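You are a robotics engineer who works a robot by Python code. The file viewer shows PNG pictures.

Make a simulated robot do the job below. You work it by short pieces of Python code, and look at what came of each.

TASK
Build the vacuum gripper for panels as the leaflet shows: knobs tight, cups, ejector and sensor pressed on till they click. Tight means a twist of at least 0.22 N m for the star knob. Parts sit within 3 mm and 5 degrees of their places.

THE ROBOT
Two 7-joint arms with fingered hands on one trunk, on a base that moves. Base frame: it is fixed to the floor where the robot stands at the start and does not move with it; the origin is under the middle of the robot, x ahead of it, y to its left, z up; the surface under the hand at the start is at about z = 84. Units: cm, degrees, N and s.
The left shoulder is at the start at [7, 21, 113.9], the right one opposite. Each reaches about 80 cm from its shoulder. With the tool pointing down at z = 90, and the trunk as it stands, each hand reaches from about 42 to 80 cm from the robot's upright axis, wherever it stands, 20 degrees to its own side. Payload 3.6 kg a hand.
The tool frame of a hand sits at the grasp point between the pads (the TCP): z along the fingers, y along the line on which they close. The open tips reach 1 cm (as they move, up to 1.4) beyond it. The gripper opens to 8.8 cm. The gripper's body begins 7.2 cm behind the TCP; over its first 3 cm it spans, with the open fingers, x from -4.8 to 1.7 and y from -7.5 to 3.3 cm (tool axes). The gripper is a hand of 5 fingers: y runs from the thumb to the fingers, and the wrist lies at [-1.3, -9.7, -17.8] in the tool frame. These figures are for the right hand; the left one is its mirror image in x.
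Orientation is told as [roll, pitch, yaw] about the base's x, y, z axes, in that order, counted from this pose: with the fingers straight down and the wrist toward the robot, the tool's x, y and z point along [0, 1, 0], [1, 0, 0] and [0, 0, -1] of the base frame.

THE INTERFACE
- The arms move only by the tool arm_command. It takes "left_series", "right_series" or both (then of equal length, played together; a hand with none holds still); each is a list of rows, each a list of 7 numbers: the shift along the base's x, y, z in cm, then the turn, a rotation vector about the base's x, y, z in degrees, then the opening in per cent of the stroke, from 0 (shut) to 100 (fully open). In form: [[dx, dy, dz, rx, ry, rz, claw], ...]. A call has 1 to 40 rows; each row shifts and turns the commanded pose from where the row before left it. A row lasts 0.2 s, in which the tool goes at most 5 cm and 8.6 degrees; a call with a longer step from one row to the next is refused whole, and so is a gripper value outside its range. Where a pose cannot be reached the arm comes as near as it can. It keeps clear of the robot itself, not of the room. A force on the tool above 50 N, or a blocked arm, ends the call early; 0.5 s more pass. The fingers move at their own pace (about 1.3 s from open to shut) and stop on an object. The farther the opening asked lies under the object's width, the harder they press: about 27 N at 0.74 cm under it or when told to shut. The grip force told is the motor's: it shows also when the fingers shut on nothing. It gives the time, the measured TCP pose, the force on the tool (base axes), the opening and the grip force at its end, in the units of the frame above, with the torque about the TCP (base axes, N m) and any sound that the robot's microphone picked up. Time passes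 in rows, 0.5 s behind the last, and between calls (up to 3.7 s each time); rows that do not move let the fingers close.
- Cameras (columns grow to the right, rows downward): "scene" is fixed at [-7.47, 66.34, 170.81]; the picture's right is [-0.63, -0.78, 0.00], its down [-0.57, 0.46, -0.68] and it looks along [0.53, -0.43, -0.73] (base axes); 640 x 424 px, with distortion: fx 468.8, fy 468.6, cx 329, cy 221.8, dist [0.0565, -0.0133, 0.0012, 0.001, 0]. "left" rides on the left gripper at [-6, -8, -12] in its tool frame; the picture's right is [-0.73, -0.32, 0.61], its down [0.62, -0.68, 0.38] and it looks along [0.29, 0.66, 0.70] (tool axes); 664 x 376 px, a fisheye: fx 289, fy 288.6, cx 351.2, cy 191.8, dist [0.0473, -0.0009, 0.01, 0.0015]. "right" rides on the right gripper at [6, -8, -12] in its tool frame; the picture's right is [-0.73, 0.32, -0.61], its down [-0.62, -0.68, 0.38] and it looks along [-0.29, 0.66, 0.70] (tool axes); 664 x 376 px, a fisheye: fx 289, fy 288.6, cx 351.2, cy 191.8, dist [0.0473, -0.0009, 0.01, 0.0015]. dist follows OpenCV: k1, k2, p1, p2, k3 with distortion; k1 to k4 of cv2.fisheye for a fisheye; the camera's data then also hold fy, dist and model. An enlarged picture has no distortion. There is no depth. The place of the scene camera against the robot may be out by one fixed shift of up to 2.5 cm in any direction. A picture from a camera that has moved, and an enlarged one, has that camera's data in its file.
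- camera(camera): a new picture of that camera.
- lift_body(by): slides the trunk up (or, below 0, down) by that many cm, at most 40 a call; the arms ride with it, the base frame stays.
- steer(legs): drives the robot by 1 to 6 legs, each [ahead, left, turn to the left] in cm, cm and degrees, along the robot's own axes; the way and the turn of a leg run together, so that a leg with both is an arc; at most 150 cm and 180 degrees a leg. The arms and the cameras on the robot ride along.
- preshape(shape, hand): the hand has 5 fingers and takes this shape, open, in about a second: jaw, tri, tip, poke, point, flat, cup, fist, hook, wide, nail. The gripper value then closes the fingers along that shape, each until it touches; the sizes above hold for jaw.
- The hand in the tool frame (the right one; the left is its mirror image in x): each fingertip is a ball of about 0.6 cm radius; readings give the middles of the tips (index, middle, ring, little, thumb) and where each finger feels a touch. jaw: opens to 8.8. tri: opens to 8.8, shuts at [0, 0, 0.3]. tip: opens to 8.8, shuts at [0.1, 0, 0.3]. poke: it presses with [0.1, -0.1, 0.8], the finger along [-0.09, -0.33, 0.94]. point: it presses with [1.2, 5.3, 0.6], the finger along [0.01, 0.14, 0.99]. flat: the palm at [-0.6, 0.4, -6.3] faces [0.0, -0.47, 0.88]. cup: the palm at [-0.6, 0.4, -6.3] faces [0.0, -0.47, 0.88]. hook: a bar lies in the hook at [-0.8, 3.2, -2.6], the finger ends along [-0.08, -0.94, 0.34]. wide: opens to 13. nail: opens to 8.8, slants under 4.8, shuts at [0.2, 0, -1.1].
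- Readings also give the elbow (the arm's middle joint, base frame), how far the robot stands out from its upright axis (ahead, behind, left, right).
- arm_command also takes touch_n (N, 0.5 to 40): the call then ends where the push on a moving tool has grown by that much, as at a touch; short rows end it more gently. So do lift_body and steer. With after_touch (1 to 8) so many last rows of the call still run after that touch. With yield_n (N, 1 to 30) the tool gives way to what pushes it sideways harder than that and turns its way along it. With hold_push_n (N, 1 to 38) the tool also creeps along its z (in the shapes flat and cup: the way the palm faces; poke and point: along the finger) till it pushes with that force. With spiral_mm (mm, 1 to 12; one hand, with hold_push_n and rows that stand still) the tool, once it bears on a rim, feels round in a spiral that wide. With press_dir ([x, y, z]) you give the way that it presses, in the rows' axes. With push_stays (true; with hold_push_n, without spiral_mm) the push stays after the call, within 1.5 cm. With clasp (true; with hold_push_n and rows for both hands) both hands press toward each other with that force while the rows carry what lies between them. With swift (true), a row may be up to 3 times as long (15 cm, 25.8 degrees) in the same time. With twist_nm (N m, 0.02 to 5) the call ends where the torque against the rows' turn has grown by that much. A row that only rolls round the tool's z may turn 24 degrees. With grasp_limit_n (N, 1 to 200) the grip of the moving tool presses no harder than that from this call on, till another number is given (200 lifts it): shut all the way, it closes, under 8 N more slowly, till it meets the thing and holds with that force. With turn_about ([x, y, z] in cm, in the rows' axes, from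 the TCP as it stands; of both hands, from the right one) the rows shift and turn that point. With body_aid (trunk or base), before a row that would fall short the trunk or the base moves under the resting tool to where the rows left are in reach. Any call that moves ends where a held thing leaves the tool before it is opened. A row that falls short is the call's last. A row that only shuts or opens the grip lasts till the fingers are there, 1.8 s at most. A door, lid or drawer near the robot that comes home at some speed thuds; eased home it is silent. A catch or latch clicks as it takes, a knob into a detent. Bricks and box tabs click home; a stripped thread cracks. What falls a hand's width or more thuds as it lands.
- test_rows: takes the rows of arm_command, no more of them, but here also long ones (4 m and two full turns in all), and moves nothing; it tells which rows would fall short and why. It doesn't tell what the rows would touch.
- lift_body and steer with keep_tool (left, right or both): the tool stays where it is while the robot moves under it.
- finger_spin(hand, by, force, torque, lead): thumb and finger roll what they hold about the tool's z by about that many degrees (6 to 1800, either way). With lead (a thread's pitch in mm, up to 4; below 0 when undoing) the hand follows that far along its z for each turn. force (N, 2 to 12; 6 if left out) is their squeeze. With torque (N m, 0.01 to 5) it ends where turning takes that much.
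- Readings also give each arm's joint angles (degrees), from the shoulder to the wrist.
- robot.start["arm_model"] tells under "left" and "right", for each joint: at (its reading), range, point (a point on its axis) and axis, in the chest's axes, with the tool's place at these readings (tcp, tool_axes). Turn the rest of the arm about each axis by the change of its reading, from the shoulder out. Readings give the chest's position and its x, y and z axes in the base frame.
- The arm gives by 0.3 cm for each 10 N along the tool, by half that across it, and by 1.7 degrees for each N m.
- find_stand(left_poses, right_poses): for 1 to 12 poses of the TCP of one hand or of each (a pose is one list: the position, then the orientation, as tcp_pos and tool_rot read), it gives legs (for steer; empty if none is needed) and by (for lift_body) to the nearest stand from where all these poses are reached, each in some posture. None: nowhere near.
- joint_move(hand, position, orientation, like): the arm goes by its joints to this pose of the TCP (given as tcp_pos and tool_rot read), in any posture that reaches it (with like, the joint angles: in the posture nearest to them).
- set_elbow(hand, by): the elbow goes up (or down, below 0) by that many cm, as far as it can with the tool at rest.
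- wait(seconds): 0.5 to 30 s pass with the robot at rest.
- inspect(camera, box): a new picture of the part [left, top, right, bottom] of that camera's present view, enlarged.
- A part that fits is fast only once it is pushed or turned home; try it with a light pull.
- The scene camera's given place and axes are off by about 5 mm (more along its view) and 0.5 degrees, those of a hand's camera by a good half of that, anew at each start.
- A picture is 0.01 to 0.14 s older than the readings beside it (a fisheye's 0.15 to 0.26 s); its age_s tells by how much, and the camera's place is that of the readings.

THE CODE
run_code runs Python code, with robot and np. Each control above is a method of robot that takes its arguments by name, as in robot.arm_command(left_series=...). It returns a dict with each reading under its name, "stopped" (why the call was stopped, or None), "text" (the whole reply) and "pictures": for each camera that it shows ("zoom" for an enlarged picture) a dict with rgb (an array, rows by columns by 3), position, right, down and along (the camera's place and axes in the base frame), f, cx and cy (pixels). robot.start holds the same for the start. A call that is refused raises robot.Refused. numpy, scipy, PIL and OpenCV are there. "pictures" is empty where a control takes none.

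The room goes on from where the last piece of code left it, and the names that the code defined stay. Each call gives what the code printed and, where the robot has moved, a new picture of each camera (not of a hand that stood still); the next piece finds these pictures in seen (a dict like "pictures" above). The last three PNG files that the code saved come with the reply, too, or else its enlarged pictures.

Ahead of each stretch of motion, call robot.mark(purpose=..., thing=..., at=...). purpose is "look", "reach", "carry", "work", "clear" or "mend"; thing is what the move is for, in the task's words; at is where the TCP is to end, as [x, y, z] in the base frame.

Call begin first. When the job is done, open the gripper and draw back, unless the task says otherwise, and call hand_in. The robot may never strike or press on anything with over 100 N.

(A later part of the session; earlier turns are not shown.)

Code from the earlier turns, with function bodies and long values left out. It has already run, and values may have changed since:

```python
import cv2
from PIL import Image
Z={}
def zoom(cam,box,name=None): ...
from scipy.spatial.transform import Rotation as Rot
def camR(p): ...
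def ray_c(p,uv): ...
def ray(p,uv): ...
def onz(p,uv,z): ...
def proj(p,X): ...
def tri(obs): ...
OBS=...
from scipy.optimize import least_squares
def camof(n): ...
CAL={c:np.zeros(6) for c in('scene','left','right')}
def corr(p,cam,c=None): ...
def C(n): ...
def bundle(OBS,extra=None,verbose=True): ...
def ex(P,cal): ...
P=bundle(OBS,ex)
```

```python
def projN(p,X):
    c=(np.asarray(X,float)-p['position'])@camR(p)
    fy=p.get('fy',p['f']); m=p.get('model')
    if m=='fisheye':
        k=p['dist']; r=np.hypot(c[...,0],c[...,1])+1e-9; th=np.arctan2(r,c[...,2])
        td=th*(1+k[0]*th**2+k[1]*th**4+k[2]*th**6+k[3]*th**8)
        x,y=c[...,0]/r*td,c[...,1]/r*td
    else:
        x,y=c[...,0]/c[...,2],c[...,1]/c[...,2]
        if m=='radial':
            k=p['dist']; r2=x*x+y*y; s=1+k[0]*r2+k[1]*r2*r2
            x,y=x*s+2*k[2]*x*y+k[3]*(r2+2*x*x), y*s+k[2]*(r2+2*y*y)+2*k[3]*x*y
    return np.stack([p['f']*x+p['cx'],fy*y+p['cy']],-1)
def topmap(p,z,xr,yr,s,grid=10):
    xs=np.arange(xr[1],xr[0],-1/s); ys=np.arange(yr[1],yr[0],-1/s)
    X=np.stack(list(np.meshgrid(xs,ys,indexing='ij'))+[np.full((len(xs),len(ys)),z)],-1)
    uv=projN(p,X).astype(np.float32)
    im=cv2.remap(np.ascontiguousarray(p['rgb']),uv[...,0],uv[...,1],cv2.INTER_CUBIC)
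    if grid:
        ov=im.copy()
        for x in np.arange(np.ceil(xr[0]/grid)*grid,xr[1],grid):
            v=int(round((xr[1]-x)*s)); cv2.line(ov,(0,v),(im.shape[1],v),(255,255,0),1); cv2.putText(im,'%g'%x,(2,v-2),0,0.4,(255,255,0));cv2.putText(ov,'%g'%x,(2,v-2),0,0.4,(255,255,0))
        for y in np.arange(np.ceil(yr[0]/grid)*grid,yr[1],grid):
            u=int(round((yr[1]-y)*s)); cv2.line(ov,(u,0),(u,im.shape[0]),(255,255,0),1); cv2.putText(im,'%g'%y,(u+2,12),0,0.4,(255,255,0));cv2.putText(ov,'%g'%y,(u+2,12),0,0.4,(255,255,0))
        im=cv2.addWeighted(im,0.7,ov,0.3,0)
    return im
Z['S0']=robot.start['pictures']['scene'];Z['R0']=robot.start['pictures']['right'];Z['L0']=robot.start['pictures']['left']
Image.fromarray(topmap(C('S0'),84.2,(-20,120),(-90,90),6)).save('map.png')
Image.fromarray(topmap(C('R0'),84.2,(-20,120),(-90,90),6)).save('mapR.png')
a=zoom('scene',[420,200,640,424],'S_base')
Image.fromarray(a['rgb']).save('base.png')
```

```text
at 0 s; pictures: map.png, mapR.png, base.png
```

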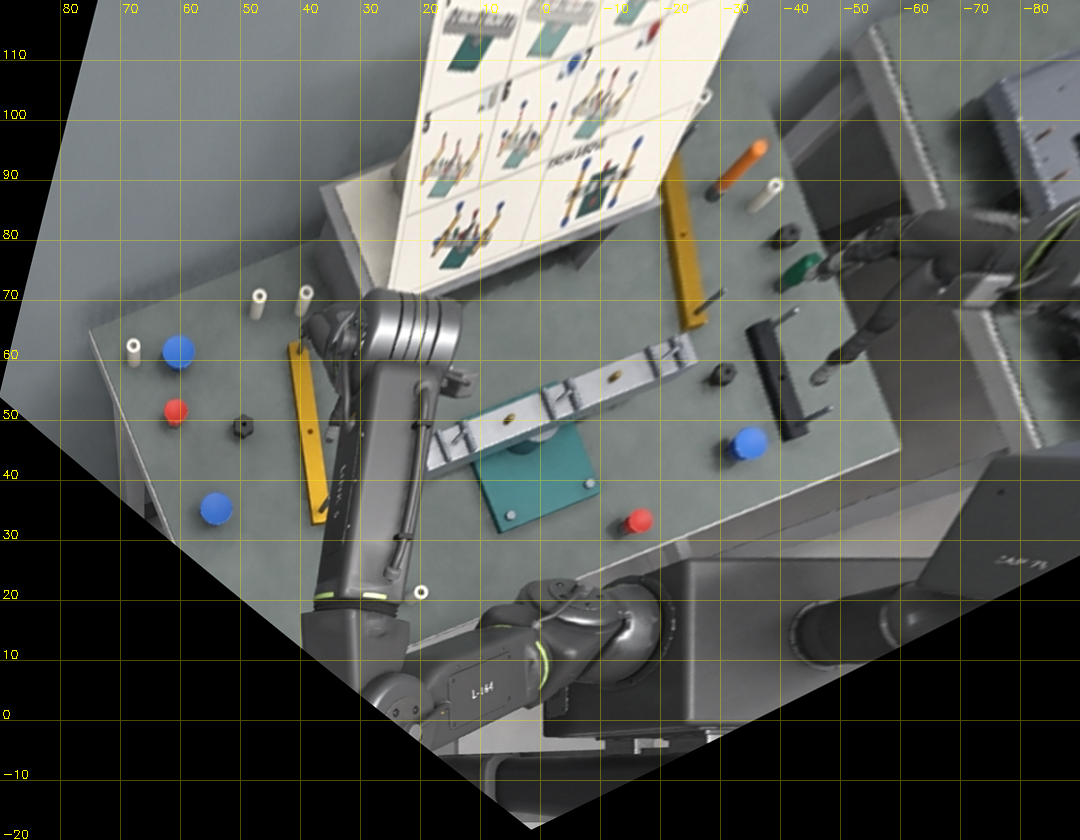

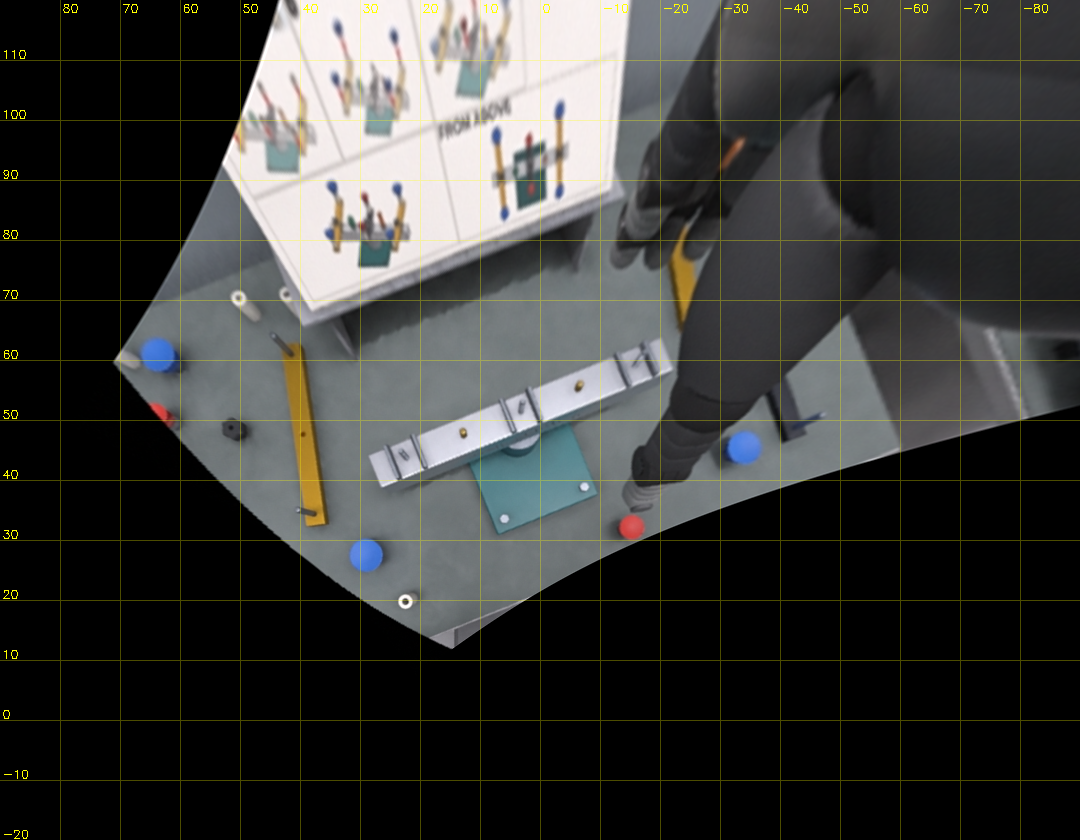

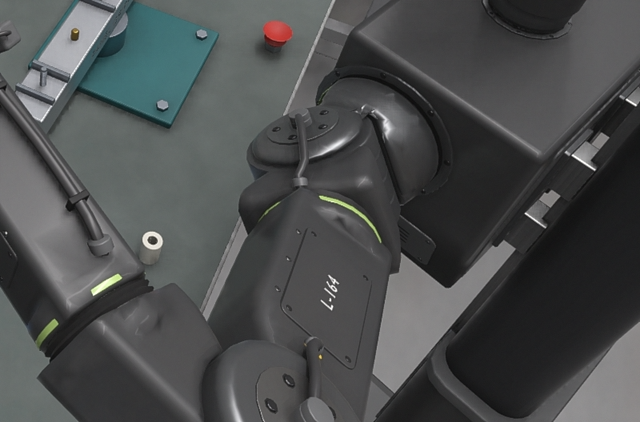

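```python
AM=robot.start['arm_model']
R00=np.array([[0,1,0],[1,0,0],[0,0,-1]],float).T
def Rtool(rpy): return Rot.from_euler('xyz',rpy,degrees=True).as_matrix()@R00
def rpy_of(R): return Rot.from_matrix(R@R00.T).as_euler('xyz',degrees=True)
def rodr(a,t):
    K=np.array([[0,-a[2],a[1]],[a[2],0,-a[0]],[-a[1],a[0],0]]); return np.eye(3)+np.sin(t)*K+(1-np.cos(t))*K@K
_M={h:dict(at=np.array(AM[h]['at']),pt=np.array(AM[h]['point']),ax=np.array(AM[h]['axis'])/np.linalg.norm(AM[h]['axis'],axis=1)[:,None],
    lo=np.array(AM[h]['range'])[:,0],hi=np.array(AM[h]['range'])[:,1],tcp=np.array(AM[h]['tcp']),R=Rot.from_matrix(np.array(AM[h]['tool_axes']).T).as_matrix()) for h in AM}
def fk(h,q):
    m=_M[h];R=np.eye(3);t=np.zeros(3);pts=[];axs=[]
    for i in range(7):
        pts.append(R@m['pt'][i]+t);axs.append(R@m['ax'][i])
        Ri=rodr(m['ax'][i],np.radians(q[i]-m['at'][i]))
        t=t+R@(m['pt'][i]-Ri@m['pt'][i]);R=R@Ri
    return R@m['tcp']+t,R@m['R'],np.array(pts),np.array(axs)
def ik(h,p,R,q0,it=60,marg=3):
    m=_M[h];q=np.array(q0,float);lo=m['lo']+marg;hi=m['hi']-marg
    for _ in range(it):
        pp,RR,pts,axs=fk(h,q)
        e=np.r_[p-pp,20*Rot.from_matrix(R@RR.T).as_rotvec()]
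        if np.linalg.norm(e)<0.02:break
        J=np.vstack([np.cross(axs,pp-pts).T,20*axs.T])
        w=np.ones(7)
        for _ in range(3):
            Jw=J*w
            dq=np.degrees(w*(Jw.T@np.linalg.solve(Jw@Jw.T+1.0*np.eye(6),e)))
            bad=((q>=hi)&(dq>0))|((q<=lo)&(dq<0))
            if not bad.any():break
            w[bad]=0
        dq*=min(1,15/max(np.abs(dq).max(),1e-9))
        q=np.clip(q+dq,lo,hi)
    return q,np.linalg.norm(e)
def Rz(a): return Rot.from_euler('z',a,degrees=True).as_matrix()
TH=21.9
def toT(X): return Rz(-TH)@np.array(X,float)
def frT(U): return Rz(TH)@np.array(U,float)
for h in _M:
    pp,RR,pts,axs=fk(h,_M[h]['at']); print(h,np.linalg.norm(pts[3]-pts[1]),np.linalg.norm(pts[5]-pts[3]),RR.T@(pts[5]-pp))
P['knobR1']=onz(C('S_r2'),(235,228),86.26); P['bbhole']=onz(C('S_r2'),(369,170),85.38); P['bbpin1']=onz(C('S_r2'),(233,48),89.53)
P['slvE']=onz(C('S_right'),(37,60),87.5); P['ybRpin1']=onz(C('S_right'),(55,79),89.53); P['slvF']=onz(C('S_base'),(152,240.5),87.5); P['blueD']=onz(C('R0'),(45.5,227.5),87.0)
for k in P: print(k,P[k],toT(P[k]))
for uv in [(532,130),(75,335),(497,215),(340,65)]: print(toT(onz(C('S0'),uv,84.2)))
a=zoom('right',[0,250,300,376],'R_base')
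b=zoom('left',[200,280,480,376],'L_base')
c=zoom('scene',[440,20,640,330],'S_chest')
```

```text
left 30.81400006490556 29.266270688285513 [  1.264  -9.693 -17.781]
right 30.812305983161988 29.264656157214628 [ -1.262  -9.687 -17.781]
studL [40.722 19.615 95.743] [45.1    3.011 95.743]
nipL [43.853 11.78  94.445] [45.082 -5.427 94.445]
studM [47.027  3.961 95.739] [ 45.111 -13.866  95.739]
nipR [50.059 -3.807 94.448] [ 45.027 -22.203  94.448]
studR [ 53.32  -11.718  95.74 ] [ 45.102 -30.761  95.74 ]
boltL [33.389  5.913 85.72 ] [33.185 -6.967 85.72 ]
knobL [47.886 49.756 86.261] [62.988 28.304 86.261]
slvA [68.133 40.    87.499] [78.135 11.701 87.499]
slvB [67.579 47.519 87.497] [80.426 18.883 87.497]
slvC [59.694 67.714 87.498] [80.643 40.562 87.498]
blueA [58.968 60.514 87.006] [77.284 34.153 87.006]
redA [49.496 60.998 86.858] [68.675 38.135 86.858]
blueB [33.76  54.423 87.008] [51.622 37.903 87.008]
ybLhole [47.24  38.739 85.381] [58.28  18.323 85.381]
ybLpin1 [60.233 40.579 89.532] [71.022 15.185 89.532]
ybLpin2 [34.245 36.864 89.534] [45.524 21.431 89.534]
redB [ 31.825 -14.12   86.856] [ 24.261 -24.971  86.856]
blueC [ 44.301 -31.788  87.008] [ 29.248 -46.018  87.008]
bbpin2 [ 48.321 -41.414  89.534] [ 29.387 -56.449  89.534]
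boltR [38.58  -7.013 85.717] [ 33.18  -20.897  85.717]
orange [ 86.864 -28.134  91.493] [ 70.102 -58.503  91.493]
slvD [ 85.434 -35.275  87.499] [ 66.111 -64.595  87.499]
ybRpin2 [ 66.787 -24.802  89.533] [ 52.717 -47.923  89.533]
ybRhole [ 79.708 -22.643  85.381] [ 65.511 -50.739  85.381]
knobR2 [ 79.073 -39.321  86.261] [ 58.701 -65.977  86.261]
green [ 72.11  -39.516  89.047] [ 52.168 -63.561  89.047]
knobR1 [ 56.414 -28.91   86.26 ] [ 41.56  -47.865  86.26 ]
bbhole [ 55.993 -38.719  85.38 ] [ 37.511 -56.81   85.38 ]
bbpin1 [ 63.807 -36.208  89.53 ] [ 45.697 -57.395  89.53 ]
slvE [ 99.376 -23.782  87.5  ] [ 83.334 -59.132  87.5  ]
ybRpin1 [ 92.974 -20.783  89.53 ] [ 78.513 -53.961  89.53 ]
slvF [20.224 21.661 87.5  ] [26.843 12.554 87.5  ]
blueD [27.46  27.698 87.   ] [35.81  15.457 87.   ]
[ 19.954 -73.009  84.2  ]
[86.384 45.26  84.2  ]
[ 19.442 -31.308  84.2  ]
[ 90.741 -79.393  84.2  ]
at 0 s; pictures: 029_zoom.png, 030_zoom.png, 031_zoom.png
```

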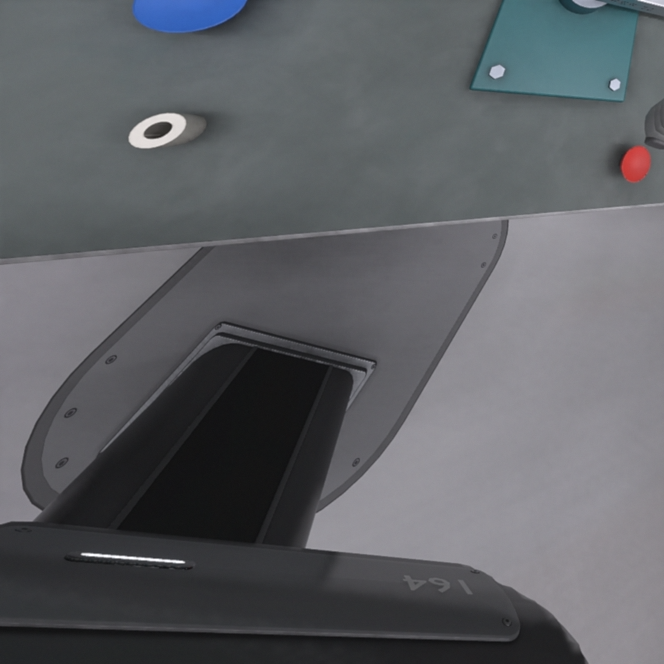

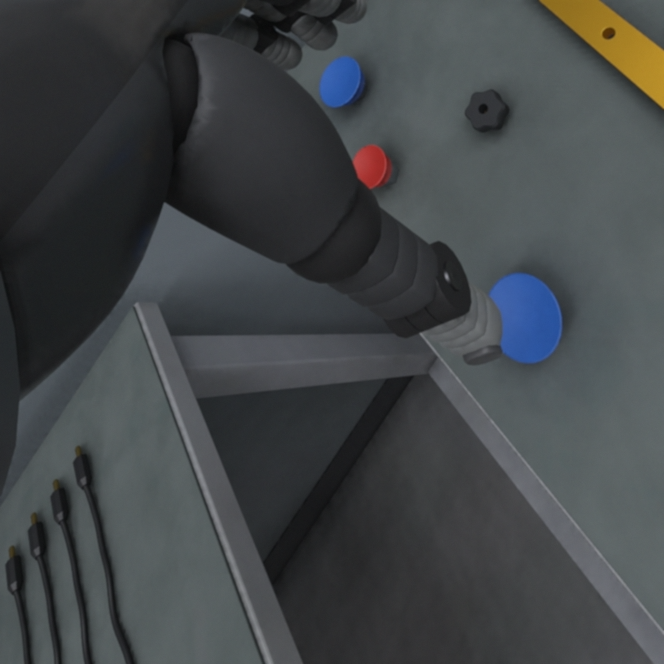

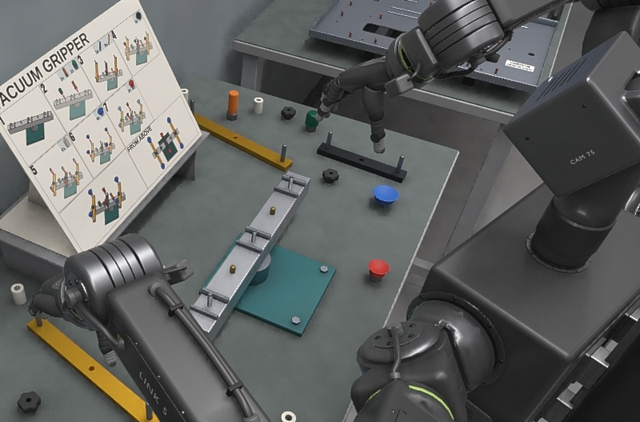

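```python
for h in _M:
    pp,RR,pts,axs=fk(h,np.zeros(7)); print(h,pp,'\n',RR,'\n',np.c_[pts,axs])
LF={'board_BL':[('L_b1',(77,569)),('R_left',(441,501))],
'board_TL':[('R_left',(526,214)),('S0',(182,94))],
'board_TR':[('L_b1',(95,19)),('S0',(297,14))],
'board_BR':[('L_b1',(271,281)),('Ltop',(452,620)),('S_right',(76,160))],
'shelf_FR':[('L_b1',(289,268)),('S_right',(95,158))],
'shelf_FL':[('L_b1',(82,580)),('R_left',(420,499))],
'foot_FL':[('L_b1',(103,614)),('R_left',(443,557))],
'foot_FR':[('L_b1',(257,387)),('S_right',(62,269))],
}
for k,o in LF.items():
    X,e=tri([(C(n),uv) for n,uv in o]);print(k,X,toT(X),e)
for uv in [(183,190),(205,168)]: print(toT(onz(C('S0'),uv,93.5)))
for z in (0,20,30):print([onz(C('R_base'),uv,z) for uv in [(222,324),(376,362),(22,465),(506,235)]])
for z in (95,100,105,120):print(z,[onz(C('R_base'),uv,z) for uv in [(20,522),(480,565),(519,630)]], [onz(C('S_base'),uv,z) for uv in [(452,288),(539,160),(352,33)]])
```

```text
left [  3.989  19.729 -79.787] 
 [[-0.     0.799 -0.601]
 [ 1.     0.001  0.001]
 [ 0.002 -0.601 -0.799]] 
 [[  6.88   14.07    0.04    0.     -1.     -0.001]
 [  6.88   20.87    0.05    1.     -0.      0.001]
 [  6.888  20.892  -9.153  -0.001  -0.001   1.   ]
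 [  9.817  20.923 -30.624  -0.     -1.     -0.001]
 [  6.912  20.936 -39.949  -0.001  -0.001   1.   ]
 [  6.93   20.962 -59.748   0.     -1.     -0.001]
 [  6.937  20.967 -65.252  -0.001  -0.001   1.   ]]
right [  4.021 -19.821 -79.835] 
 [[-0.     0.799 -0.601]
 [ 1.     0.001  0.001]
 [ 0.001 -0.601 -0.799]] 
 [[  6.88  -14.4     0.      0.     -1.     -0.001]
 [  6.88  -21.19   -0.009  -1.      0.     -0.001]
 [  6.896 -21.184  -9.208   0.001   0.001  -1.   ]
 [  9.839 -21.157 -30.68    0.     -1.     -0.001]
 [  6.933 -21.139 -39.997   0.001   0.001  -1.   ]
 [  6.955 -21.113 -59.802   0.     -1.     -0.001]
 [  6.966 -21.108 -65.3     0.001   0.001  -1.   ]]
board_BL [59.025 31.032 95.659] [66.34   6.777 95.659] [0.064 0.064]
board_TL [ 72.659  36.61  121.381] [ 81.071   6.867 121.381] [0.075 0.075]
board_TR [ 87.958  -2.197 121.381] [ 80.792 -34.845 121.381] [0.366 0.366]
board_BR [74.619 -7.506 95.415] [ 66.435 -34.797  95.415] [0.133 0.069 0.166]
shelf_FR [ 74.891 -10.015  94.593] [ 65.751 -37.226  94.593] [0.013 0.013]
shelf_FL [56.539 31.806 96.206] [64.322  8.422 96.206] [0.002 0.002]
foot_FL [60.436 30.458 83.725] [67.435  5.718 83.725] [0.242 0.242]
foot_FR [74.972 -6.515 83.969] [ 67.132 -34.008  83.969] [0.117 0.117]
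[87.99   7.726 93.5  ]
[88.594 -1.306 93.5  ]
[array([-12.72 ,  12.702,   0.   ]), array([-12.551, -16.401,   0.   ]), array([-29.622,  20.488,   0.   ]), array([ 12.772, -26.897,   0.   ])]
[array([-6.819, 11.959, 20.   ]), array([ -6.675, -12.798,  20.   ]), array([-21.198,  18.582,  20.   ]), array([ 14.866, -21.727,  20.   ])]
[array([-3.869, 11.588, 30.   ]), array([ -3.738, -10.996,  30.   ]), array([-16.985,  17.63 ,  30.   ]), array([ 15.913, -19.142,  30.   ])]
95 [array([ 9.088,  9.841, 95.   ]), array([  9.104, -11.756,  95.   ]), array([  7.169, -16.015,  95.   ])] [array([-3.602,  7.309, 95.   ]), array([ -1.247, -13.07 ,  95.   ]), array([ 22.36 , -13.187,  95.   ])]
100 [array([ 11.361,   9.57 , 100.   ]), array([ 11.376,  -9.255, 100.   ]), array([  9.689, -12.967, 100.   ])] [array([ -3.862,  11.132, 100.   ]), array([ -1.661,  -7.923, 100.   ]), array([ 20.412,  -8.032, 100.   ])]
105 [array([ 13.635,   9.298, 105.   ]), array([ 13.648,  -6.753, 105.   ]), array([ 12.209,  -9.919, 105.   ])] [array([ -4.123,  14.954, 105.   ]), array([ -2.075,  -2.776, 105.   ]), array([ 18.463,  -2.878, 105.   ])]
120 [array([ 20.456,   8.485, 120.   ]), array([ 20.462,   0.751, 120.   ]), array([ 19.769,  -0.774, 120.   ])] [array([ -4.906,  26.421, 120.   ]), array([ -3.317,  12.664, 120.   ]), array([ 12.619,  12.585, 120.   ])]
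at 0 s; pictures: none, as the robot has not moved
```

```python
import warnings; warnings.filterwarnings('ignore')
SH={'left':np.array([6.88,20.87,0.05]),'right':np.array([6.88,-21.19,0.])}
SG={'left':1,'right':-1}
RT0=Rot.from_matrix(np.array([[0,.799,-.601],[1,0,0],[0,-.601,-.799]])).as_matrix()
E0=np.array([2.94,0,-30.67]);F0=np.array([-2.89,0,-29.12])
_q4=np.linspace(12,144,200); _w=np.array([E0+rodr([0,-1,0],np.radians(t))@F0 for t in _q4]); _d=np.linalg.norm(_w,axis=1)
PSI=np.radians(np.arange(0,360,7.5))
def wrap(a): return (a+180)%360-180
def aik(h,p,R):
    s=SG[h];W=p+R@np.array([1.26*s,-9.69,-17.78]);v=W-SH[h];d=np.linalg.norm(v)
    if d>_d[0] or d<_d[-1]: return None
    q4=np.interp(-d,-_d,_q4);R4=rodr([0,-1,0],np.radians(q4));w0=(E0+R4@F0)/d;n=v/d
    ax=np.cross(w0,n);Ra=Rot.from_rotvec(ax/np.linalg.norm(ax)*np.arccos(np.clip(w0@n/np.linalg.norm(w0),-1,1)))
    R3=Rot.from_rotvec(PSI[:,None]*n)*Ra
    e=R3.as_euler('YXZ',degrees=True);el=R3.apply(E0)+SH[h]
    g=((R3*Rot.from_matrix(R4)).inv()*Rot.from_matrix(R@RT0.T)).as_euler('ZYZ',degrees=True)
    Q=[]
    for e_ in (e,np.c_[e[:,0]+180,180-e[:,1],e[:,2]+180]):
        for g_ in (g,np.c_[g[:,0]+180,-g[:,1],g[:,2]+180]):
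            Q.append(wrap(np.c_[-e_[:,0],s*e_[:,1],s*e_[:,2],np.full(len(e),q4),s*g_[:,0],-g_[:,1],s*g_[:,2]]))
    Q=np.vstack(Q);el=np.tile(el,(4,1));m=_M[h]
    mg=np.minimum(Q-m['lo'],m['hi']-Q);mg[:,3]=np.minimum(q4-22,144-q4)
    return Q,mg.min(1),el,W
def margin(h,U,yaw,stand,tilt=(0,0),full=False):
    # U, yaw in table frame; stand=(u,v,heading rel. table,chest z)
    Rb=Rz(stand[2]);p=Rb.T@(np.array(U,float)-[stand[0],stand[1],stand[3]]);R=Rb.T@Rtool([tilt[0],tilt[1],yaw])
    a=aik(h,p,R)
    if a is None: return -99
    Q,mg,el,W=a
    ok=(el[:,2]+stand[3]>103)&((el[:,1]*SG[h]>20)|(el[:,0]>22))&(el[:,2]<12)
    if W[0]<21 and abs(W[1])<20: ok[:]=False
    mg=np.where(ok,mg,-99)
    if full: i=mg.argmax(); return mg[i],Q[i],el[i]
    return mg.max()
print(margin('left',toT([34.37,45.55,113.88]),-TH,(0,0,-TH,113.88),full=True))
T={k:toT(P[k]) for k in P}
def tp(k,z): return [T[k][0],T[k][1],z]
yr=(-20,0,20,45,70,90);yl=tuple(-y for y in yr)
PINS={'RF':(58.2,-30.8),'RN':(32,-30.8),'MF':(53.3,-13.9),'MN':(36.9,-13.9),'LF':(58.2,3),'LN':(32,3)}
TK={'orange':('right',tp('orange',90),yr),'green':('right',tp('green',88),yr),'nipR':('right',tp('nipR',101),yr),'nipL':('right',tp('nipL',99),yr),
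'ybR':('right',tp('ybRhole',85),(77,)),'ybRp':('right',tp('studR',98),(90,)),'bb':('right',tp('bbhole',85),(87,)),'bbp':('right',tp('studM',98),(90,)),
'ybL':('left',tp('ybLhole',85),(-104,)),'ybLp':('left',tp('studL',98),(-90,)),
'knR1':('right',tp('knobR1',86),yr),'knR2':('right',tp('knobR2',86),yr),'knL':('left',tp('knobL',86),yl),
'stR':('right',tp('studR',97),yr),'stM':('right',tp('studM',97),yr),'stL':('left',tp('studL',97),yl)}
for k in('slvD','slvE','blueC','redB'):TK[k]=('right',tp(k,87),yr)
for k in('slvA','slvB','slvC','slvF','blueA','blueB','blueD','redA'):TK[k]=('left',tp(k,87),yl)
for k in('RF','RN','MF','MN'):TK['r'+k]=('right',list(PINS[k])+[102],yr)
for k in('LF','LN','MF','MN','RF'):TK['l'+k]=('left',list(PINS[k])+[102],yl)
def report(stand):
    print(stand,' '.join('%s:%d@%d'%((k,)+max((margin(h,U,y,stand),y) for y in ys)) for k,(h,U,ys) in TK.items()))
for st in [(0,0,-TH,113.9),(5,-20,0,120),(8,-20,0,125),(10,-25,0,120),(10,-15,0,125),(12,-15,0,125),(5,-25,0,120),(8,-30,10,120)]: report(st)
```

```text
(np.float64(15.666166146147518), array([ 54.702, 121.479, -34.788, 117.292, 112.264, -65.334,   7.987]), array([-3.629, 47.902, 10.448]))
(0, 0, -21.9, 113.9) orange:-99@90 green:3@-20 nipR:35@45 nipL:37@45 ybR:-99@77 ybRp:13@90 bb:-99@87 bbp:27@90 ybL:17@-104 ybLp:18@-90 knR1:42@20 knR2:-99@90 knL:41@-20 stR:36@20 stM:38@45 stL:18@-90 slvD:-99@90 slvE:-99@90 blueC:28@20 redB:15@90 slvA:35@0 slvB:23@0 slvC:-99@20 slvF:-99@20 blueA:29@20 blueB:37@-45 blueD:4@-90 redA:42@0 rRF:33@20 rRN:20@70 rMF:35@45 rMN:28@70 lLF:28@-45 lLN:-99@20 lMF:33@-70 lMN:18@-90 lRF:26@-70
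(5, -20, 0, 120) orange:43@0 green:46@20 nipR:25@90 nipL:33@90 ybR:13@77 ybRp:23@90 bb:32@87 bbp:33@90 ybL:-2@-104 ybLp:22@-90 knR1:31@90 knR2:49@20 knL:45@0 stR:23@90 stM:33@90 stL:23@-90 slvD:44@0 slvE:-99@90 blueC:8@90 redB:-99@90 slvA:6@20 slvB:-99@20 slvC:-99@20 slvF:14@-90 blueA:-99@20 blueB:51@0 blueD:31@-90 redA:-99@20 rRF:37@45 rRN:-99@90 rMF:38@70 rMN:16@90 lLF:32@-45 lLN:0@-90 lMF:35@-70 lMN:5@-90 lRF:34@-70
(8, -20, 0, 125) orange:46@0 green:46@20 nipR:20@90 nipL:33@90 ybR:21@77 ybRp:19@90 bb:35@87 bbp:29@90 ybL:5@-104 ybLp:23@-90 knR1:33@90 knR2:55@0 knL:47@0 stR:19@90 stM:30@90 stL:24@-90 slvD:47@0 slvE:-99@90 blueC:11@90 redB:-99@90 slvA:18@20 slvB:-99@20 slvC:-99@20 slvF:17@-90 blueA:-99@20 blueB:59@20 blueD:32@-90 redA:-6@20 rRF:36@70 rRN:-99@90 rMF:39@90 rMN:11@90 lLF:33@-45 lLN:-99@20 lMF:36@-90 lMN:0@-90 lRF:36@-70
(10, -25, 0, 120) orange:45@20 green:39@45 nipR:18@90 nipL:25@90 ybR:31@77 ybRp:13@90 bb:22@87 bbp:29@90 ybL:1@-104 ybLp:22@-90 knR1:18@90 knR2:47@20 knL:48@0 stR:13@90 stM:30@90 stL:22@-90 slvD:47@20 slvE:-2@-20 blueC:-99@90 redB:-99@90 slvA:33@20 slvB:-1@20 slvC:-99@20 slvF:18@-90 blueA:-99@20 blueB:54@20 blueD:33@-90 redA:-99@20 rRF:35@70 rRN:-99@90 rMF:38@70 rMN:15@90 lLF:28@-45 lLN:-99@20 lMF:30@-90 lMN:-99@20 lRF:38@-70
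(10, -15, 0, 125) orange:47@0 green:52@20 nipR:13@90 nipL:29@90 ybR:19@77 ybRp:15@90 bb:35@87 bbp:20@90 ybL:16@-104 ybLp:16@-90 knR1:35@90 knR2:58@0 knL:53@-20 stR:16@90 stM:20@90 stL:17@-90 slvD:47@-20 slvE:-99@90 blueC:15@90 redB:-99@90 slvA:33@20 slvB:13@20 slvC:-99@20 slvF:9@-90 blueA:-99@20 blueB:52@-20 blueD:22@-90 redA:33@20 rRF:35@70 rRN:-99@90 rMF:36@90 rMN:2@90 lLF:36@-70 lLN:-99@20 lMF:34@-90 lMN:0@-90 lRF:29@-70
(12, -15, 0, 125) orange:48@0 green:41@20 nipR:9@90 nipL:25@90 ybR:24@77 ybRp:11@90 bb:39@87 bbp:16@90 ybL:19@-104 ybLp:12@-90 knR1:32@90 knR2:59@0 knL:56@-20 stR:11@90 stM:17@90 stL:12@-90 slvD:49@0 slvE:-99@90 blueC:13@90 redB:-99@90 slvA:41@0 slvB:26@20 slvC:-99@20 slvF:7@-90 blueA:10@20 blueB:50@0 blueD:20@-90 redA:40@20 rRF:30@70 rRN:-99@90 rMF:31@90 rMN:-99@90 lLF:31@-70 lLN:-99@20 lMF:29@-90 lMN:-99@20 lRF:30@-70
(5, -25, 0, 120) orange:42@20 green:42@45 nipR:29@90 nipL:24@90 ybR:24@77 ybRp:24@90 bb:30@87 bbp:38@90 ybL:-99@-104 ybLp:29@-90 knR1:28@90 knR2:49@20 knL:41@20 stR:24@90 stM:38@90 stL:26@-90 slvD:44@20 slvE:-99@90 blueC:3@90 redB:-99@90 slvA:-99@20 slvB:-99@20 slvC:-99@20 slvF:22@-90 blueA:-99@20 blueB:48@20 blueD:34@-70 redA:-99@20 rRF:35@70 rRN:-99@90 rMF:36@70 rMN:23@90 lLF:32@-45 lLN:6@-90 lMF:33@-70 lMN:4@-90 lRF:37@-45
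(8, -30, 10, 120) orange:42@20 green:41@70 nipR:19@90 nipL:28@90 ybR:35@77 ybRp:12@90 bb:15@87 bbp:32@90 ybL:-99@-104 ybLp:20@-90 knR1:13@90 knR2:48@45 knL:26@20 stR:12@90 stM:32@90 stL:26@-70 slvD:50@20 slvE:20@-20 blueC:-99@90 redB:-99@90 slvA:-99@20 slvB:-99@20 slvC:-99@20 slvF:31@-90 blueA:-99@20 blueB:31@20 blueD:35@-45 redA:-99@20 rRF:34@90 rRN:-99@90 rMF:39@70 rMN:18@90 lLF:32@-20 lLN:13@-90 lMF:35@-70 lMN:6@-90 lRF:38@-70
at 0 s; pictures: none, as the robot has not moved
```

```python
import itertools,time
def score(keys,st,floor=-100):
    s=99
    for k in keys:
        h,U,ys=TK[k]; s=min(s,max(margin(h,U,y,st) for y in ys))
        if s<floor: break
    return s
def search(keys,us,vs,hs,zs,n=8,floor=8):
    res=[]
    for st in itertools.product(us,vs,hs,zs):
        s=score(keys,st,floor)
        if s>=floor: res.append((round(s,1),st))
    res.sort(reverse=True); return res[:n]
t=time.time()
k1=['ybR','ybL','ybRp','ybLp','nipR','nipL','bb','bbp','orange','green','knR1','knR2','knL','stR','stM','stL']
for r in search(k1,(2,5,8,11),(-22,-19,-16,-13),(-10,-5,0,5),(114,120,126,132),n=12): print(r)
print(time.time()-t)
```

```text
(np.float64(14.5), (11, -19, -5, 126))
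(np.float64(13.0), (8, -13, 0, 120))
(np.float64(12.8), (11, -19, 0, 126))
(np.float64(12.6), (11, -16, 5, 132))
(np.float64(12.3), (11, -16, -5, 126))
(np.float64(12.2), (11, -16, 0, 126))
(np.float64(12.2), (8, -16, 0, 120))
(np.float64(12.0), (11, -19, -10, 126))
(np.float64(12.0), (11, -22, -10, 126))
(np.float64(12.0), (8, -13, 5, 120))
(np.float64(11.7), (8, -13, 0, 114))
(np.float64(11.6), (8, -16, -5, 120))
2.2355244159698486
at 0 s; pictures: none, as the robot has not moved
```

```python
def zof(p,uv,xy):
    o,d=ray(p,uv);t=((np.array(xy[:2])-o[:2])@d[:2])/(d[:2]@d[:2]);X=o+t*d;return round(X[2],2),round(np.linalg.norm(X[:2]-xy[:2]),2)
def wid(p,a,b,X):
    o,d1=ray(p,a);_,d2=ray(p,b);return round(np.linalg.norm(d1-d2)*np.linalg.norm(np.array(X)-o),2)
print('stud base',zof(C('S_b2'),(180,297),P['studL']),zof(C('S_b1'),(191,346),P['studM']),zof(C('S_b1'),(352,113),P['studR']),'nip base',zof(C('S_b2'),(280,151),P['nipL']),zof(C('S_b1'),(275,224),P['nipR']))
print('stud d',wid(C('R_b1'),(258,292),(295,292),P['studL']),'nip d',wid(C('S_b2'),(268,140),(294,142),P['nipL']))
for k,o in {'c1':[('R_b1',(20,338)),('L_b1',(338,637)),('S_b2',(175,415))],'c2':[('R_b1',(107,206)),('L_b1',(263,627))],'c3':[('R_b2',(637,492)),('S_b1',(440,72))],'c4':[('R_b2',(639,387)),('S_b1',(343,41))],
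 'ribtop1':[('R_b1',(147,358)),('S_b2',(215,344))],'ribtop2':[('R_b1',(325,403)),('S_b2',(263,268))],'ribtop1f':[('R_b1',(226,222)),('S_b2',(102,295))]}.items():
    X,e=tri([(C(n),uv) for n,uv in o]);print(k,toT(X),e)
print('rib foot',[toT(onz(C('R_b1'),uv,93.3)) for uv in [(137,368),(170,374),(304,408),(332,416)]])
s=C('S_r1')
print('orange d',wid(s,(112,130),(154,132),P['orange']),'hex',wid(s,(105,185),(152,187),P['orange']-[0,0,6]),'hex top',zof(s,(130,173),P['orange']),'base',zof(s,(128,197),P['orange']))
print('sleeve d',wid(s,(225,116),(266,118),P['slvD']),'id',wid(s,(236,116),(255,117),P['slvD']),'base',zof(s,(240,168),P['slvD']))
print('knob d',wid(s,(344,168),(410,170),P['knobR2']),'hole',wid(s,(370,161),(386,161),P['knobR2']))
print('green d',wid(s,(451,210),(510,214),P['green']),'skirt',zof(s,(479,221),P['green']),'base',zof(s,(474,248),P['green']))
print('pin d',wid(s,(345,350),(365,352),P['ybRpin2']),'pin base',zof(s,(350,385),P['ybRpin2']),'hole',wid(s,(133,281),(153,282),P['ybRhole']))
s=C('S_r2');print('blue d',wid(s,(419,314),(531,321),P['blueC']),'red d',wid(C('S_mid'),(482,236),(528,241),P['redB']))
print('bar corners',[toT(onz(C('L_left'),uv,85.38)) for uv in [(563,377),(519,411)]],[toT(onz(C('L_l1'),uv,85.38)) for uv in [(461,146),(420,186)]])
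print('black corners',[toT(onz(s,uv,85.38)) for uv in [(197,93),(175,121),(570,222),(548,252)]], 'bottom',zof(s,(545,273),onz(s,(548,252),85.38)))
a=zoom('scene',[445,190,505,240],'S_redB')
b=zoom('scene',[410,85,470,135],'S_green')
c=zoom('right',[10,190,100,320],'R_near')
```

```text
stud base (np.float64(93.02), np.float64(0.02)) (np.float64(93.12), np.float64(0.02)) (np.float64(93.03), np.float64(0.07)) nip base (np.float64(92.98), np.float64(0.01)) (np.float64(93.21), np.float64(0.0))
stud d 0.81 nip d 0.99
c1 [42.744  7.765 92.95 ] [0.021 0.123 0.119]
c2 [47.296  7.854 92.72 ] [0.071 0.071]
c3 [ 42.794 -35.564  92.884] [0.037 0.037]
c4 [ 47.452 -35.645  92.783] [0.044 0.044]
ribtop1 [42.715  5.035 93.915] [0.031 0.031]
ribtop2 [42.773  0.953 93.878] [0.009 0.009]
ribtop1f [47.302  5.054 94.036] [0.071 0.071]
rib foot [array([42.624,  5.232, 93.3  ]), array([42.69 ,  4.535, 93.3  ]), array([42.687,  1.413, 93.3  ]), array([42.66 ,  0.711, 93.3  ])]
orange d 2.22 hex 2.55 hex top (np.float64(86.07), np.float64(0.07)) base (np.float64(84.56), np.float64(0.06))
sleeve d 2.23 id 1.03 base (np.float64(84.24), np.float64(0.04))
knob d 3.55 hole 0.86
green d 3.06 skirt (np.float64(86.05), np.float64(0.24)) base (np.float64(84.35), np.float64(0.24))
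pin d 0.98 pin base (np.float64(85.32), np.float64(0.02)) hole 1.04
blue d 5.01 red d 3.82
bar corners [array([43.461, 20.485, 85.38 ]), array([44.185, 23.287, 85.38 ])] [array([72.265, 13.384, 85.38 ]), array([73.063, 16.133, 85.38 ])]
black corners [array([ 47.366, -58.756,  85.38 ]), array([ 47.502, -55.892,  85.38 ]), array([ 27.512, -57.629,  85.38 ]), array([ 27.815, -54.759,  85.38 ])] bottom (np.float64(84.13), np.float64(0.18))
at 0 s; pictures: 032_zoom.png, 033_zoom.png, 034_zoom.png
```

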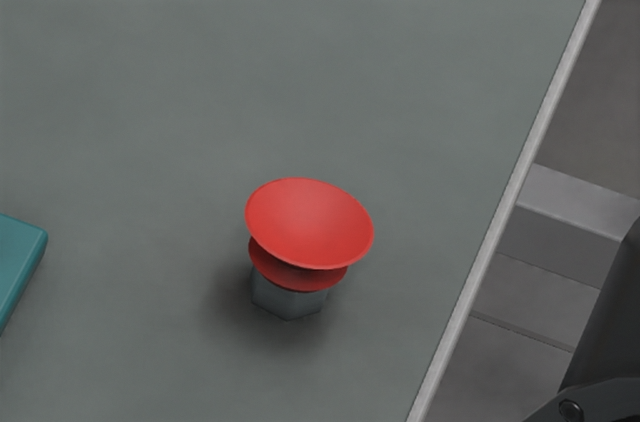

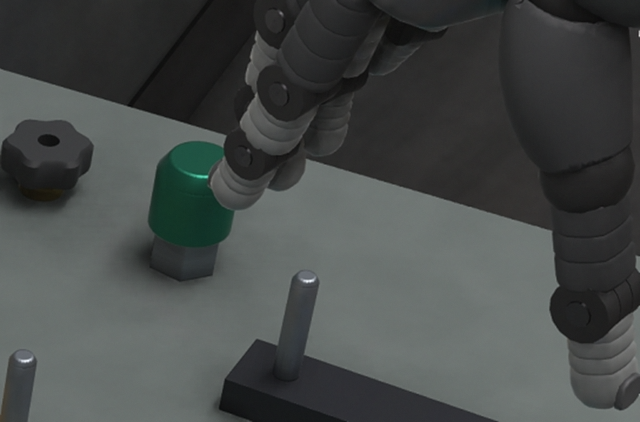

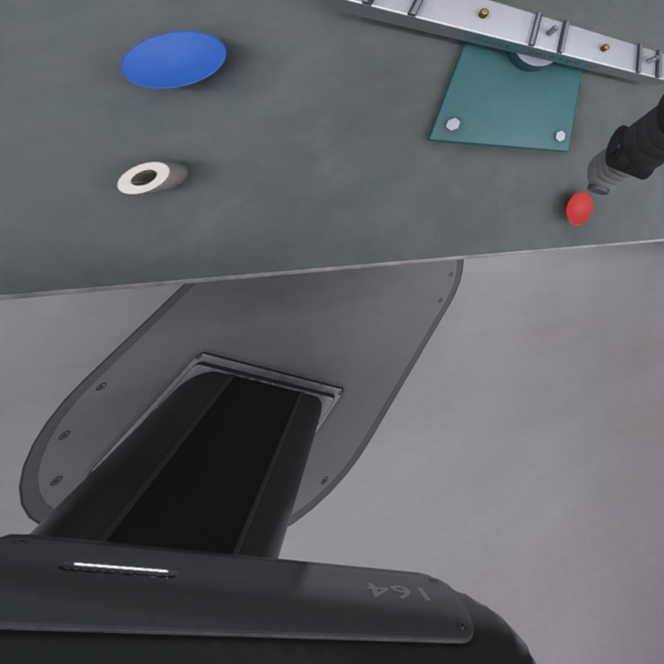

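```python
from scipy.interpolate import CubicSpline, PchipInterpolator
ST={'r':robot.start}; GR={'left':100.,'right':100.}
def upd(r):
    if 'left_tcp_pos' in r: ST['r']=r
    return r
def pose(h):
    r=ST['r']; return np.array(r[h+'_tcp_pos'],float),Rtool(r[h+'_tool_rot'])
def RT(yaw,roll=0,pitch=0):   # table-frame orientation -> base
    return Rz(TH)@Rtool([roll,pitch,yaw])
def stand():
    r=ST['r'];x,y,hd=r['robot x, y, heading'];U=toT([x,y,0]);return (round(U[0],1),round(U[1],1),round(hd-TH,1),r['chest position'][2])
def show(r,h=None):
    for hh in ([h] if h else ['left','right']):
        p=np.array(r[hh+'_tcp_pos']);R=Rtool(r[hh+'_tool_rot'])
        print(hh,'T',toT(p),'rpy',rpy_of(Rz(-TH)@R).round(1),'F',r[hh+'_wrist_force'],'M',r[hh+'_ft_torque'],'w',r[hh+'_width'],'g',r[hh+'_grip_force'],'q',r[hh+'_joint angles'])
    ex_=[l for l in r['text'].split('\n') if not l.startswith(('left_','right_','time_s','trunk','robot x','stands','chest'))]
    ex_+=[l for l in r['text'].split('\n') if 'touch' in l and l not in ex_]
    print('  t',r['time_s'],'stopped:',r['stopped'],ex_)
def path(p0,R0,g0,wps,v=4.2,w=7.5,n=None,ramp=2.5):
    # wps: list of (pos, R or None, grip or None); smooth curve through them
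    ps=[np.array(p0,float)];rv=[np.zeros(3)];gs=[g0];Rl=R0
    for p,R,g in wps:
        ps.append(np.array(p,float));Rl=Rl if R is None else R
        rv.append(Rot.from_matrix(Rl@R0.T).as_rotvec(degrees=True));gs.append(gs[-1] if g is None else g)
    ps=np.array(ps);rv=np.array(rv)
    d=np.maximum(np.maximum(np.linalg.norm(np.diff(ps,axis=0),axis=1)/v,np.linalg.norm(np.diff(rv,axis=0),axis=1)/w),0.05)
    s=np.r_[0,np.cumsum(d)];f=PchipInterpolator(s,np.c_[ps,rv,gs]);ss=np.linspace(0,s[-1],400);Y=f(ss)
    dl=np.maximum(np.linalg.norm(np.diff(Y[:,:3],axis=0),axis=1)/v,np.linalg.norm(np.diff(Y[:,3:6],axis=0),axis=1)/w)+1e-6
    L=np.r_[0,np.cumsum(dl)]
    N=max(int(np.ceil(L[-1]+min(ramp,2*np.sqrt(L[-1])))),1) if n is None else n
    k=np.arange(N)+0.5;sp=np.minimum(1,np.minimum(k,N-k)/ramp);t=np.r_[0,np.cumsum(sp)];t*=L[-1]/t[-1]
    Y=f(np.interp(t,L,ss));rows=[]
    for i in range(N):
        dr=(Rot.from_rotvec(Y[i+1,3:6],degrees=True)*Rot.from_rotvec(Y[i,3:6],degrees=True).inv()).as_rotvec(degrees=True)
        rows.append([float(x) for x in np.r_[Y[i+1,:3]-Y[i,:3],dr,np.clip(Y[i+1,6],0,100)]])
    return rows
def mkrows(left=None,right=None,**kw):
    W={h:w_ for h,w_ in(('left',left),('right',right)) if w_}
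    rows={h:path(*pose(h),GR[h],W[h],**kw) for h in W}
    N=max(len(x) for x in rows.values())
    for h in rows:
        if len(rows[h])<N: kk=dict(kw);kk['n']=N;rows[h]=path(*pose(h),GR[h],W[h],**kk)
    return {h+'_series':rows[h] for h in rows}
def cmd(rows,**kw):
    r=upd(robot.arm_command(**rows,**kw))
    for k in rows: GR[k.split('_')[0]]=rows[k][-1][6]
    show(r,list(rows)[0].split('_')[0] if len(rows)==1 else None); return r
def test(rows):
    r=robot.test_rows(**rows);print('test:',r['text']);return r
def leg_to(u,v,hd):
    x,y,h0=ST['r']['robot x, y, heading'];X=frT([u,v,0]);d=(Rz(-h0)@(X-[x,y,0]))[:2];th=np.radians(hd+TH-h0)
    V=np.eye(2) if abs(th)<1e-4 else np.array([[np.sin(th),-(1-np.cos(th))],[1-np.cos(th),np.sin(th)]])/th
    a=np.linalg.solve(V,d);return [float(a[0]),float(a[1]),float(np.degrees(th))]
def L(x): return [round(float(a),2) for a in x]
P['green']=onz(C('S_green'),(196,157),89.1);T['green']=toT(P['green']);print(T['green'])
k1=['ybR','ybRp','nipR','nipL','bb','bbp','orange','green']
for r in search(k1,(0,2,4,6,8),(-32,-28,-24,-20),(-5,0,5),(114,118,122),n=8): print(r)
for r in search(k1,(0,2,4,6,8),(-32,-28,-24,-20),(-5,0,5),(114,),n=4): print(r)
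print(leg_to(4,-26,0))
```

```text
[ 52.089 -63.316  89.1  ]
(np.float64(24.6), (2, -28, 5, 118))
(np.float64(24.5), (4, -28, 5, 122))
(np.float64(23.6), (2, -28, 5, 114))
(np.float64(23.3), (4, -28, 5, 118))
(np.float64(22.6), (6, -24, 0, 122))
(np.float64(22.4), (4, -24, 5, 122))
(np.float64(21.7), (4, -24, 5, 118))
(np.float64(21.6), (4, -24, 5, 114))
(np.float64(23.6), (2, -28, 5, 114))
(np.float64(21.6), (4, -24, 5, 114))
(np.float64(21.4), (6, -24, 0, 114))
(np.float64(20.8), (8, -24, -5, 114))
[8.83176748764258, -24.73753258271472, 21.799999999999997]
at 0 s; pictures: none, as the robot has not moved
```

```python
robot.mark(purpose='reach',thing='green sensor',at=L(P['green']-[0,0,1.5]))
r=upd(robot.steer(legs=[leg_to(3,-26,3)]));show(r);print(stand(),r['robot x, y, heading'],r['chest position'])
r=upd(robot.preshape(shape='tri',hand='right'));print(r['right_fingertips'],r['right_width'])
```

```text
left T [ 34.131  21.9   113.63 ] rpy [-0.2  0.1  3.8] F [-0.4, -0.4, 0.1] M [0.0, -0.02, 0.0] w 8.81 g 0.1 q [51.2, 125.0, -34.0, 118.0, 115.4, -61.8, 6.7]
right T [ 37.475 -21.822 122.41 ] rpy [-0.2  0.1  3.9] F [0.0, 0.7, -0.1] M [-0.01, 0.01, -0.03] w 8.76 g 0.2 q [154.9, 19.4, -99.4, 112.0, -65.2, 80.9, -91.6]
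  t 2.0 stopped: None []
(np.float64(2.6), np.float64(-26.3), 3.6, 113.86) [12.17, -23.42, 25.5] [12.52, -22.72, 113.86]
[[0.67, 4.9, 0.18], [-0.69, 4.94, 0.36], [-2.05, -0.67, -4.15], [-3.08, -0.74, -4.74], [0.06, -5.04, 0.09]] 8.63
at 3 s; pictures: scene, right, left
```

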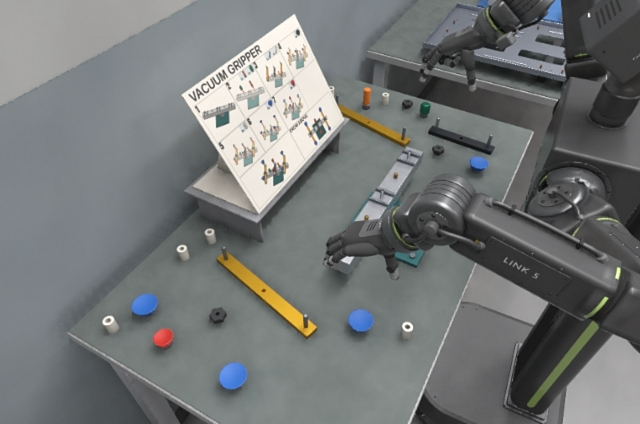

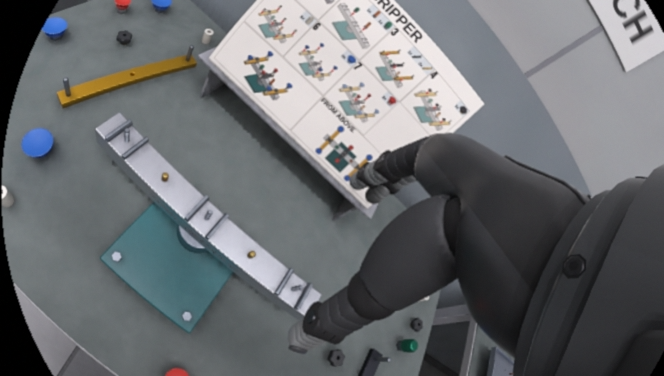

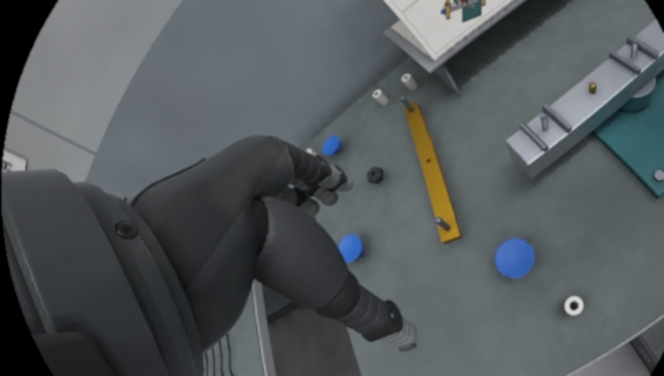

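```python
def look(cam,X,name,half=50,aspect=None):
    # enlarged picture centred on base point X
    base=seen[cam] if cam in seen else Z['S0']
    if cam!='scene':
        p,R=pose(cam);s=-SG[cam]
        base=dict(Z['R0'] if cam=='right' else Z['L0']);Rm,tm=MOUNT[cam]
        base['position']=p+R@tm;base['right'],base['down'],base['along']=(R@Rm).T
    uv=proj(corr(base,cam),X);H,W=base['rgb'].shape[:2];hy=half*(0.66 if cam=='scene' else 1)
    u=min(max(uv[0],half),W-half);v=min(max(uv[1],hy),H-hy)
    return zoom(cam,[int(round(u-half)),int(round(v-hy)),int(round(u+half)),int(round(v+hy))],name)
MOUNT={}
for h,n in(('right','R0'),('left','L0')):
    for rr,pp in((robot.start,Z[n]),(ST['r'],seen[h])):
        R=Rtool(rr[h+'_tool_rot']);MOUNT[h]=(R.T@camR(pp),R.T@(pp['position']-np.array(rr[h+'_tcp_pos'])));print(h,MOUNT[h][1],Rot.from_matrix(MOUNT[h][0]).as_rotvec(degrees=True))
def marks(name,pts=None,circ=(),fn=None):
    p=C(name);im=np.ascontiguousarray(p['rgb']).copy()
    for k in (P if pts is None else pts):
        X=P[k] if isinstance(k,str) else k
        if (np.array(X)-p['position'])@p['along']<=0: continue
        uv=proj(p,X)
        if 0<=uv[0]<im.shape[1] and 0<=uv[1]<im.shape[0]:
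            cv2.circle(im,tuple(np.round(uv*16).astype(int).tolist()),24,(255,0,255),-1,cv2.LINE_AA,4)
            print(name,k if isinstance(k,str) else '',uv.round(1),end='; ')
    for X,r_ in circ:
        t=np.linspace(0,2*np.pi,25)[:-1];q=projN(p,np.array(X)+r_*np.c_[np.cos(t),np.sin(t),0*t])
        for a in q: cv2.circle(im,tuple(np.round(a*16).astype(int).tolist()),14,(0,255,255),-1,cv2.LINE_AA,4)
    print();Image.fromarray(im).save(fn or name+'.png')
look('right',P['nipL'],'R1a',65);marks('R1a')
zoom('right',[235,235,425,376],'R1b');marks('R1b')
look('left',P['nipL']+[-1,3,0],'L1a',65);marks('L1a')
```

```text
right [  6.014  -8.    -11.826] [-39.403  45.599 136.137]
right [  5.988  -7.907 -11.813] [-39.212  45.779 136.014]
left [ -5.949  -7.94  -11.85 ] [ -39.082  -45.558 -136.17 ]
left [ -5.998  -7.847 -12.056] [ -39.513  -45.519 -136.049]
R1a studL [180.9 160.3]; R1a nipL [392.4 344. ]; R1a studM [586.9 477.4]; 
R1b nipR [ 98.3 130.5]; R1b studR [251.3 233.5]; R1b orange [646.9 171.4]; R1b slvD [646.  267.2]; R1b ybRpin2 [466.1 301.3]; R1b ybRhole [510.  174.9]; R1b knobR2 [626.4 366.6]; R1b green [614.5 438.6]; R1b knobR1 [364.4 485. ]; R1b bbhole [438.2 638.9]; R1b bbpin1 [535.1 496. ]; R1b slvE [643.2  66.8]; R1b ybRpin1 [613.2  63.5]; 
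L1a studL [121.5 459.7]; L1a nipL [339.6 333.9]; L1a studM [621.6 122. ];
at 3 s; pictures: R1a.png, R1b.png, L1a.png
```

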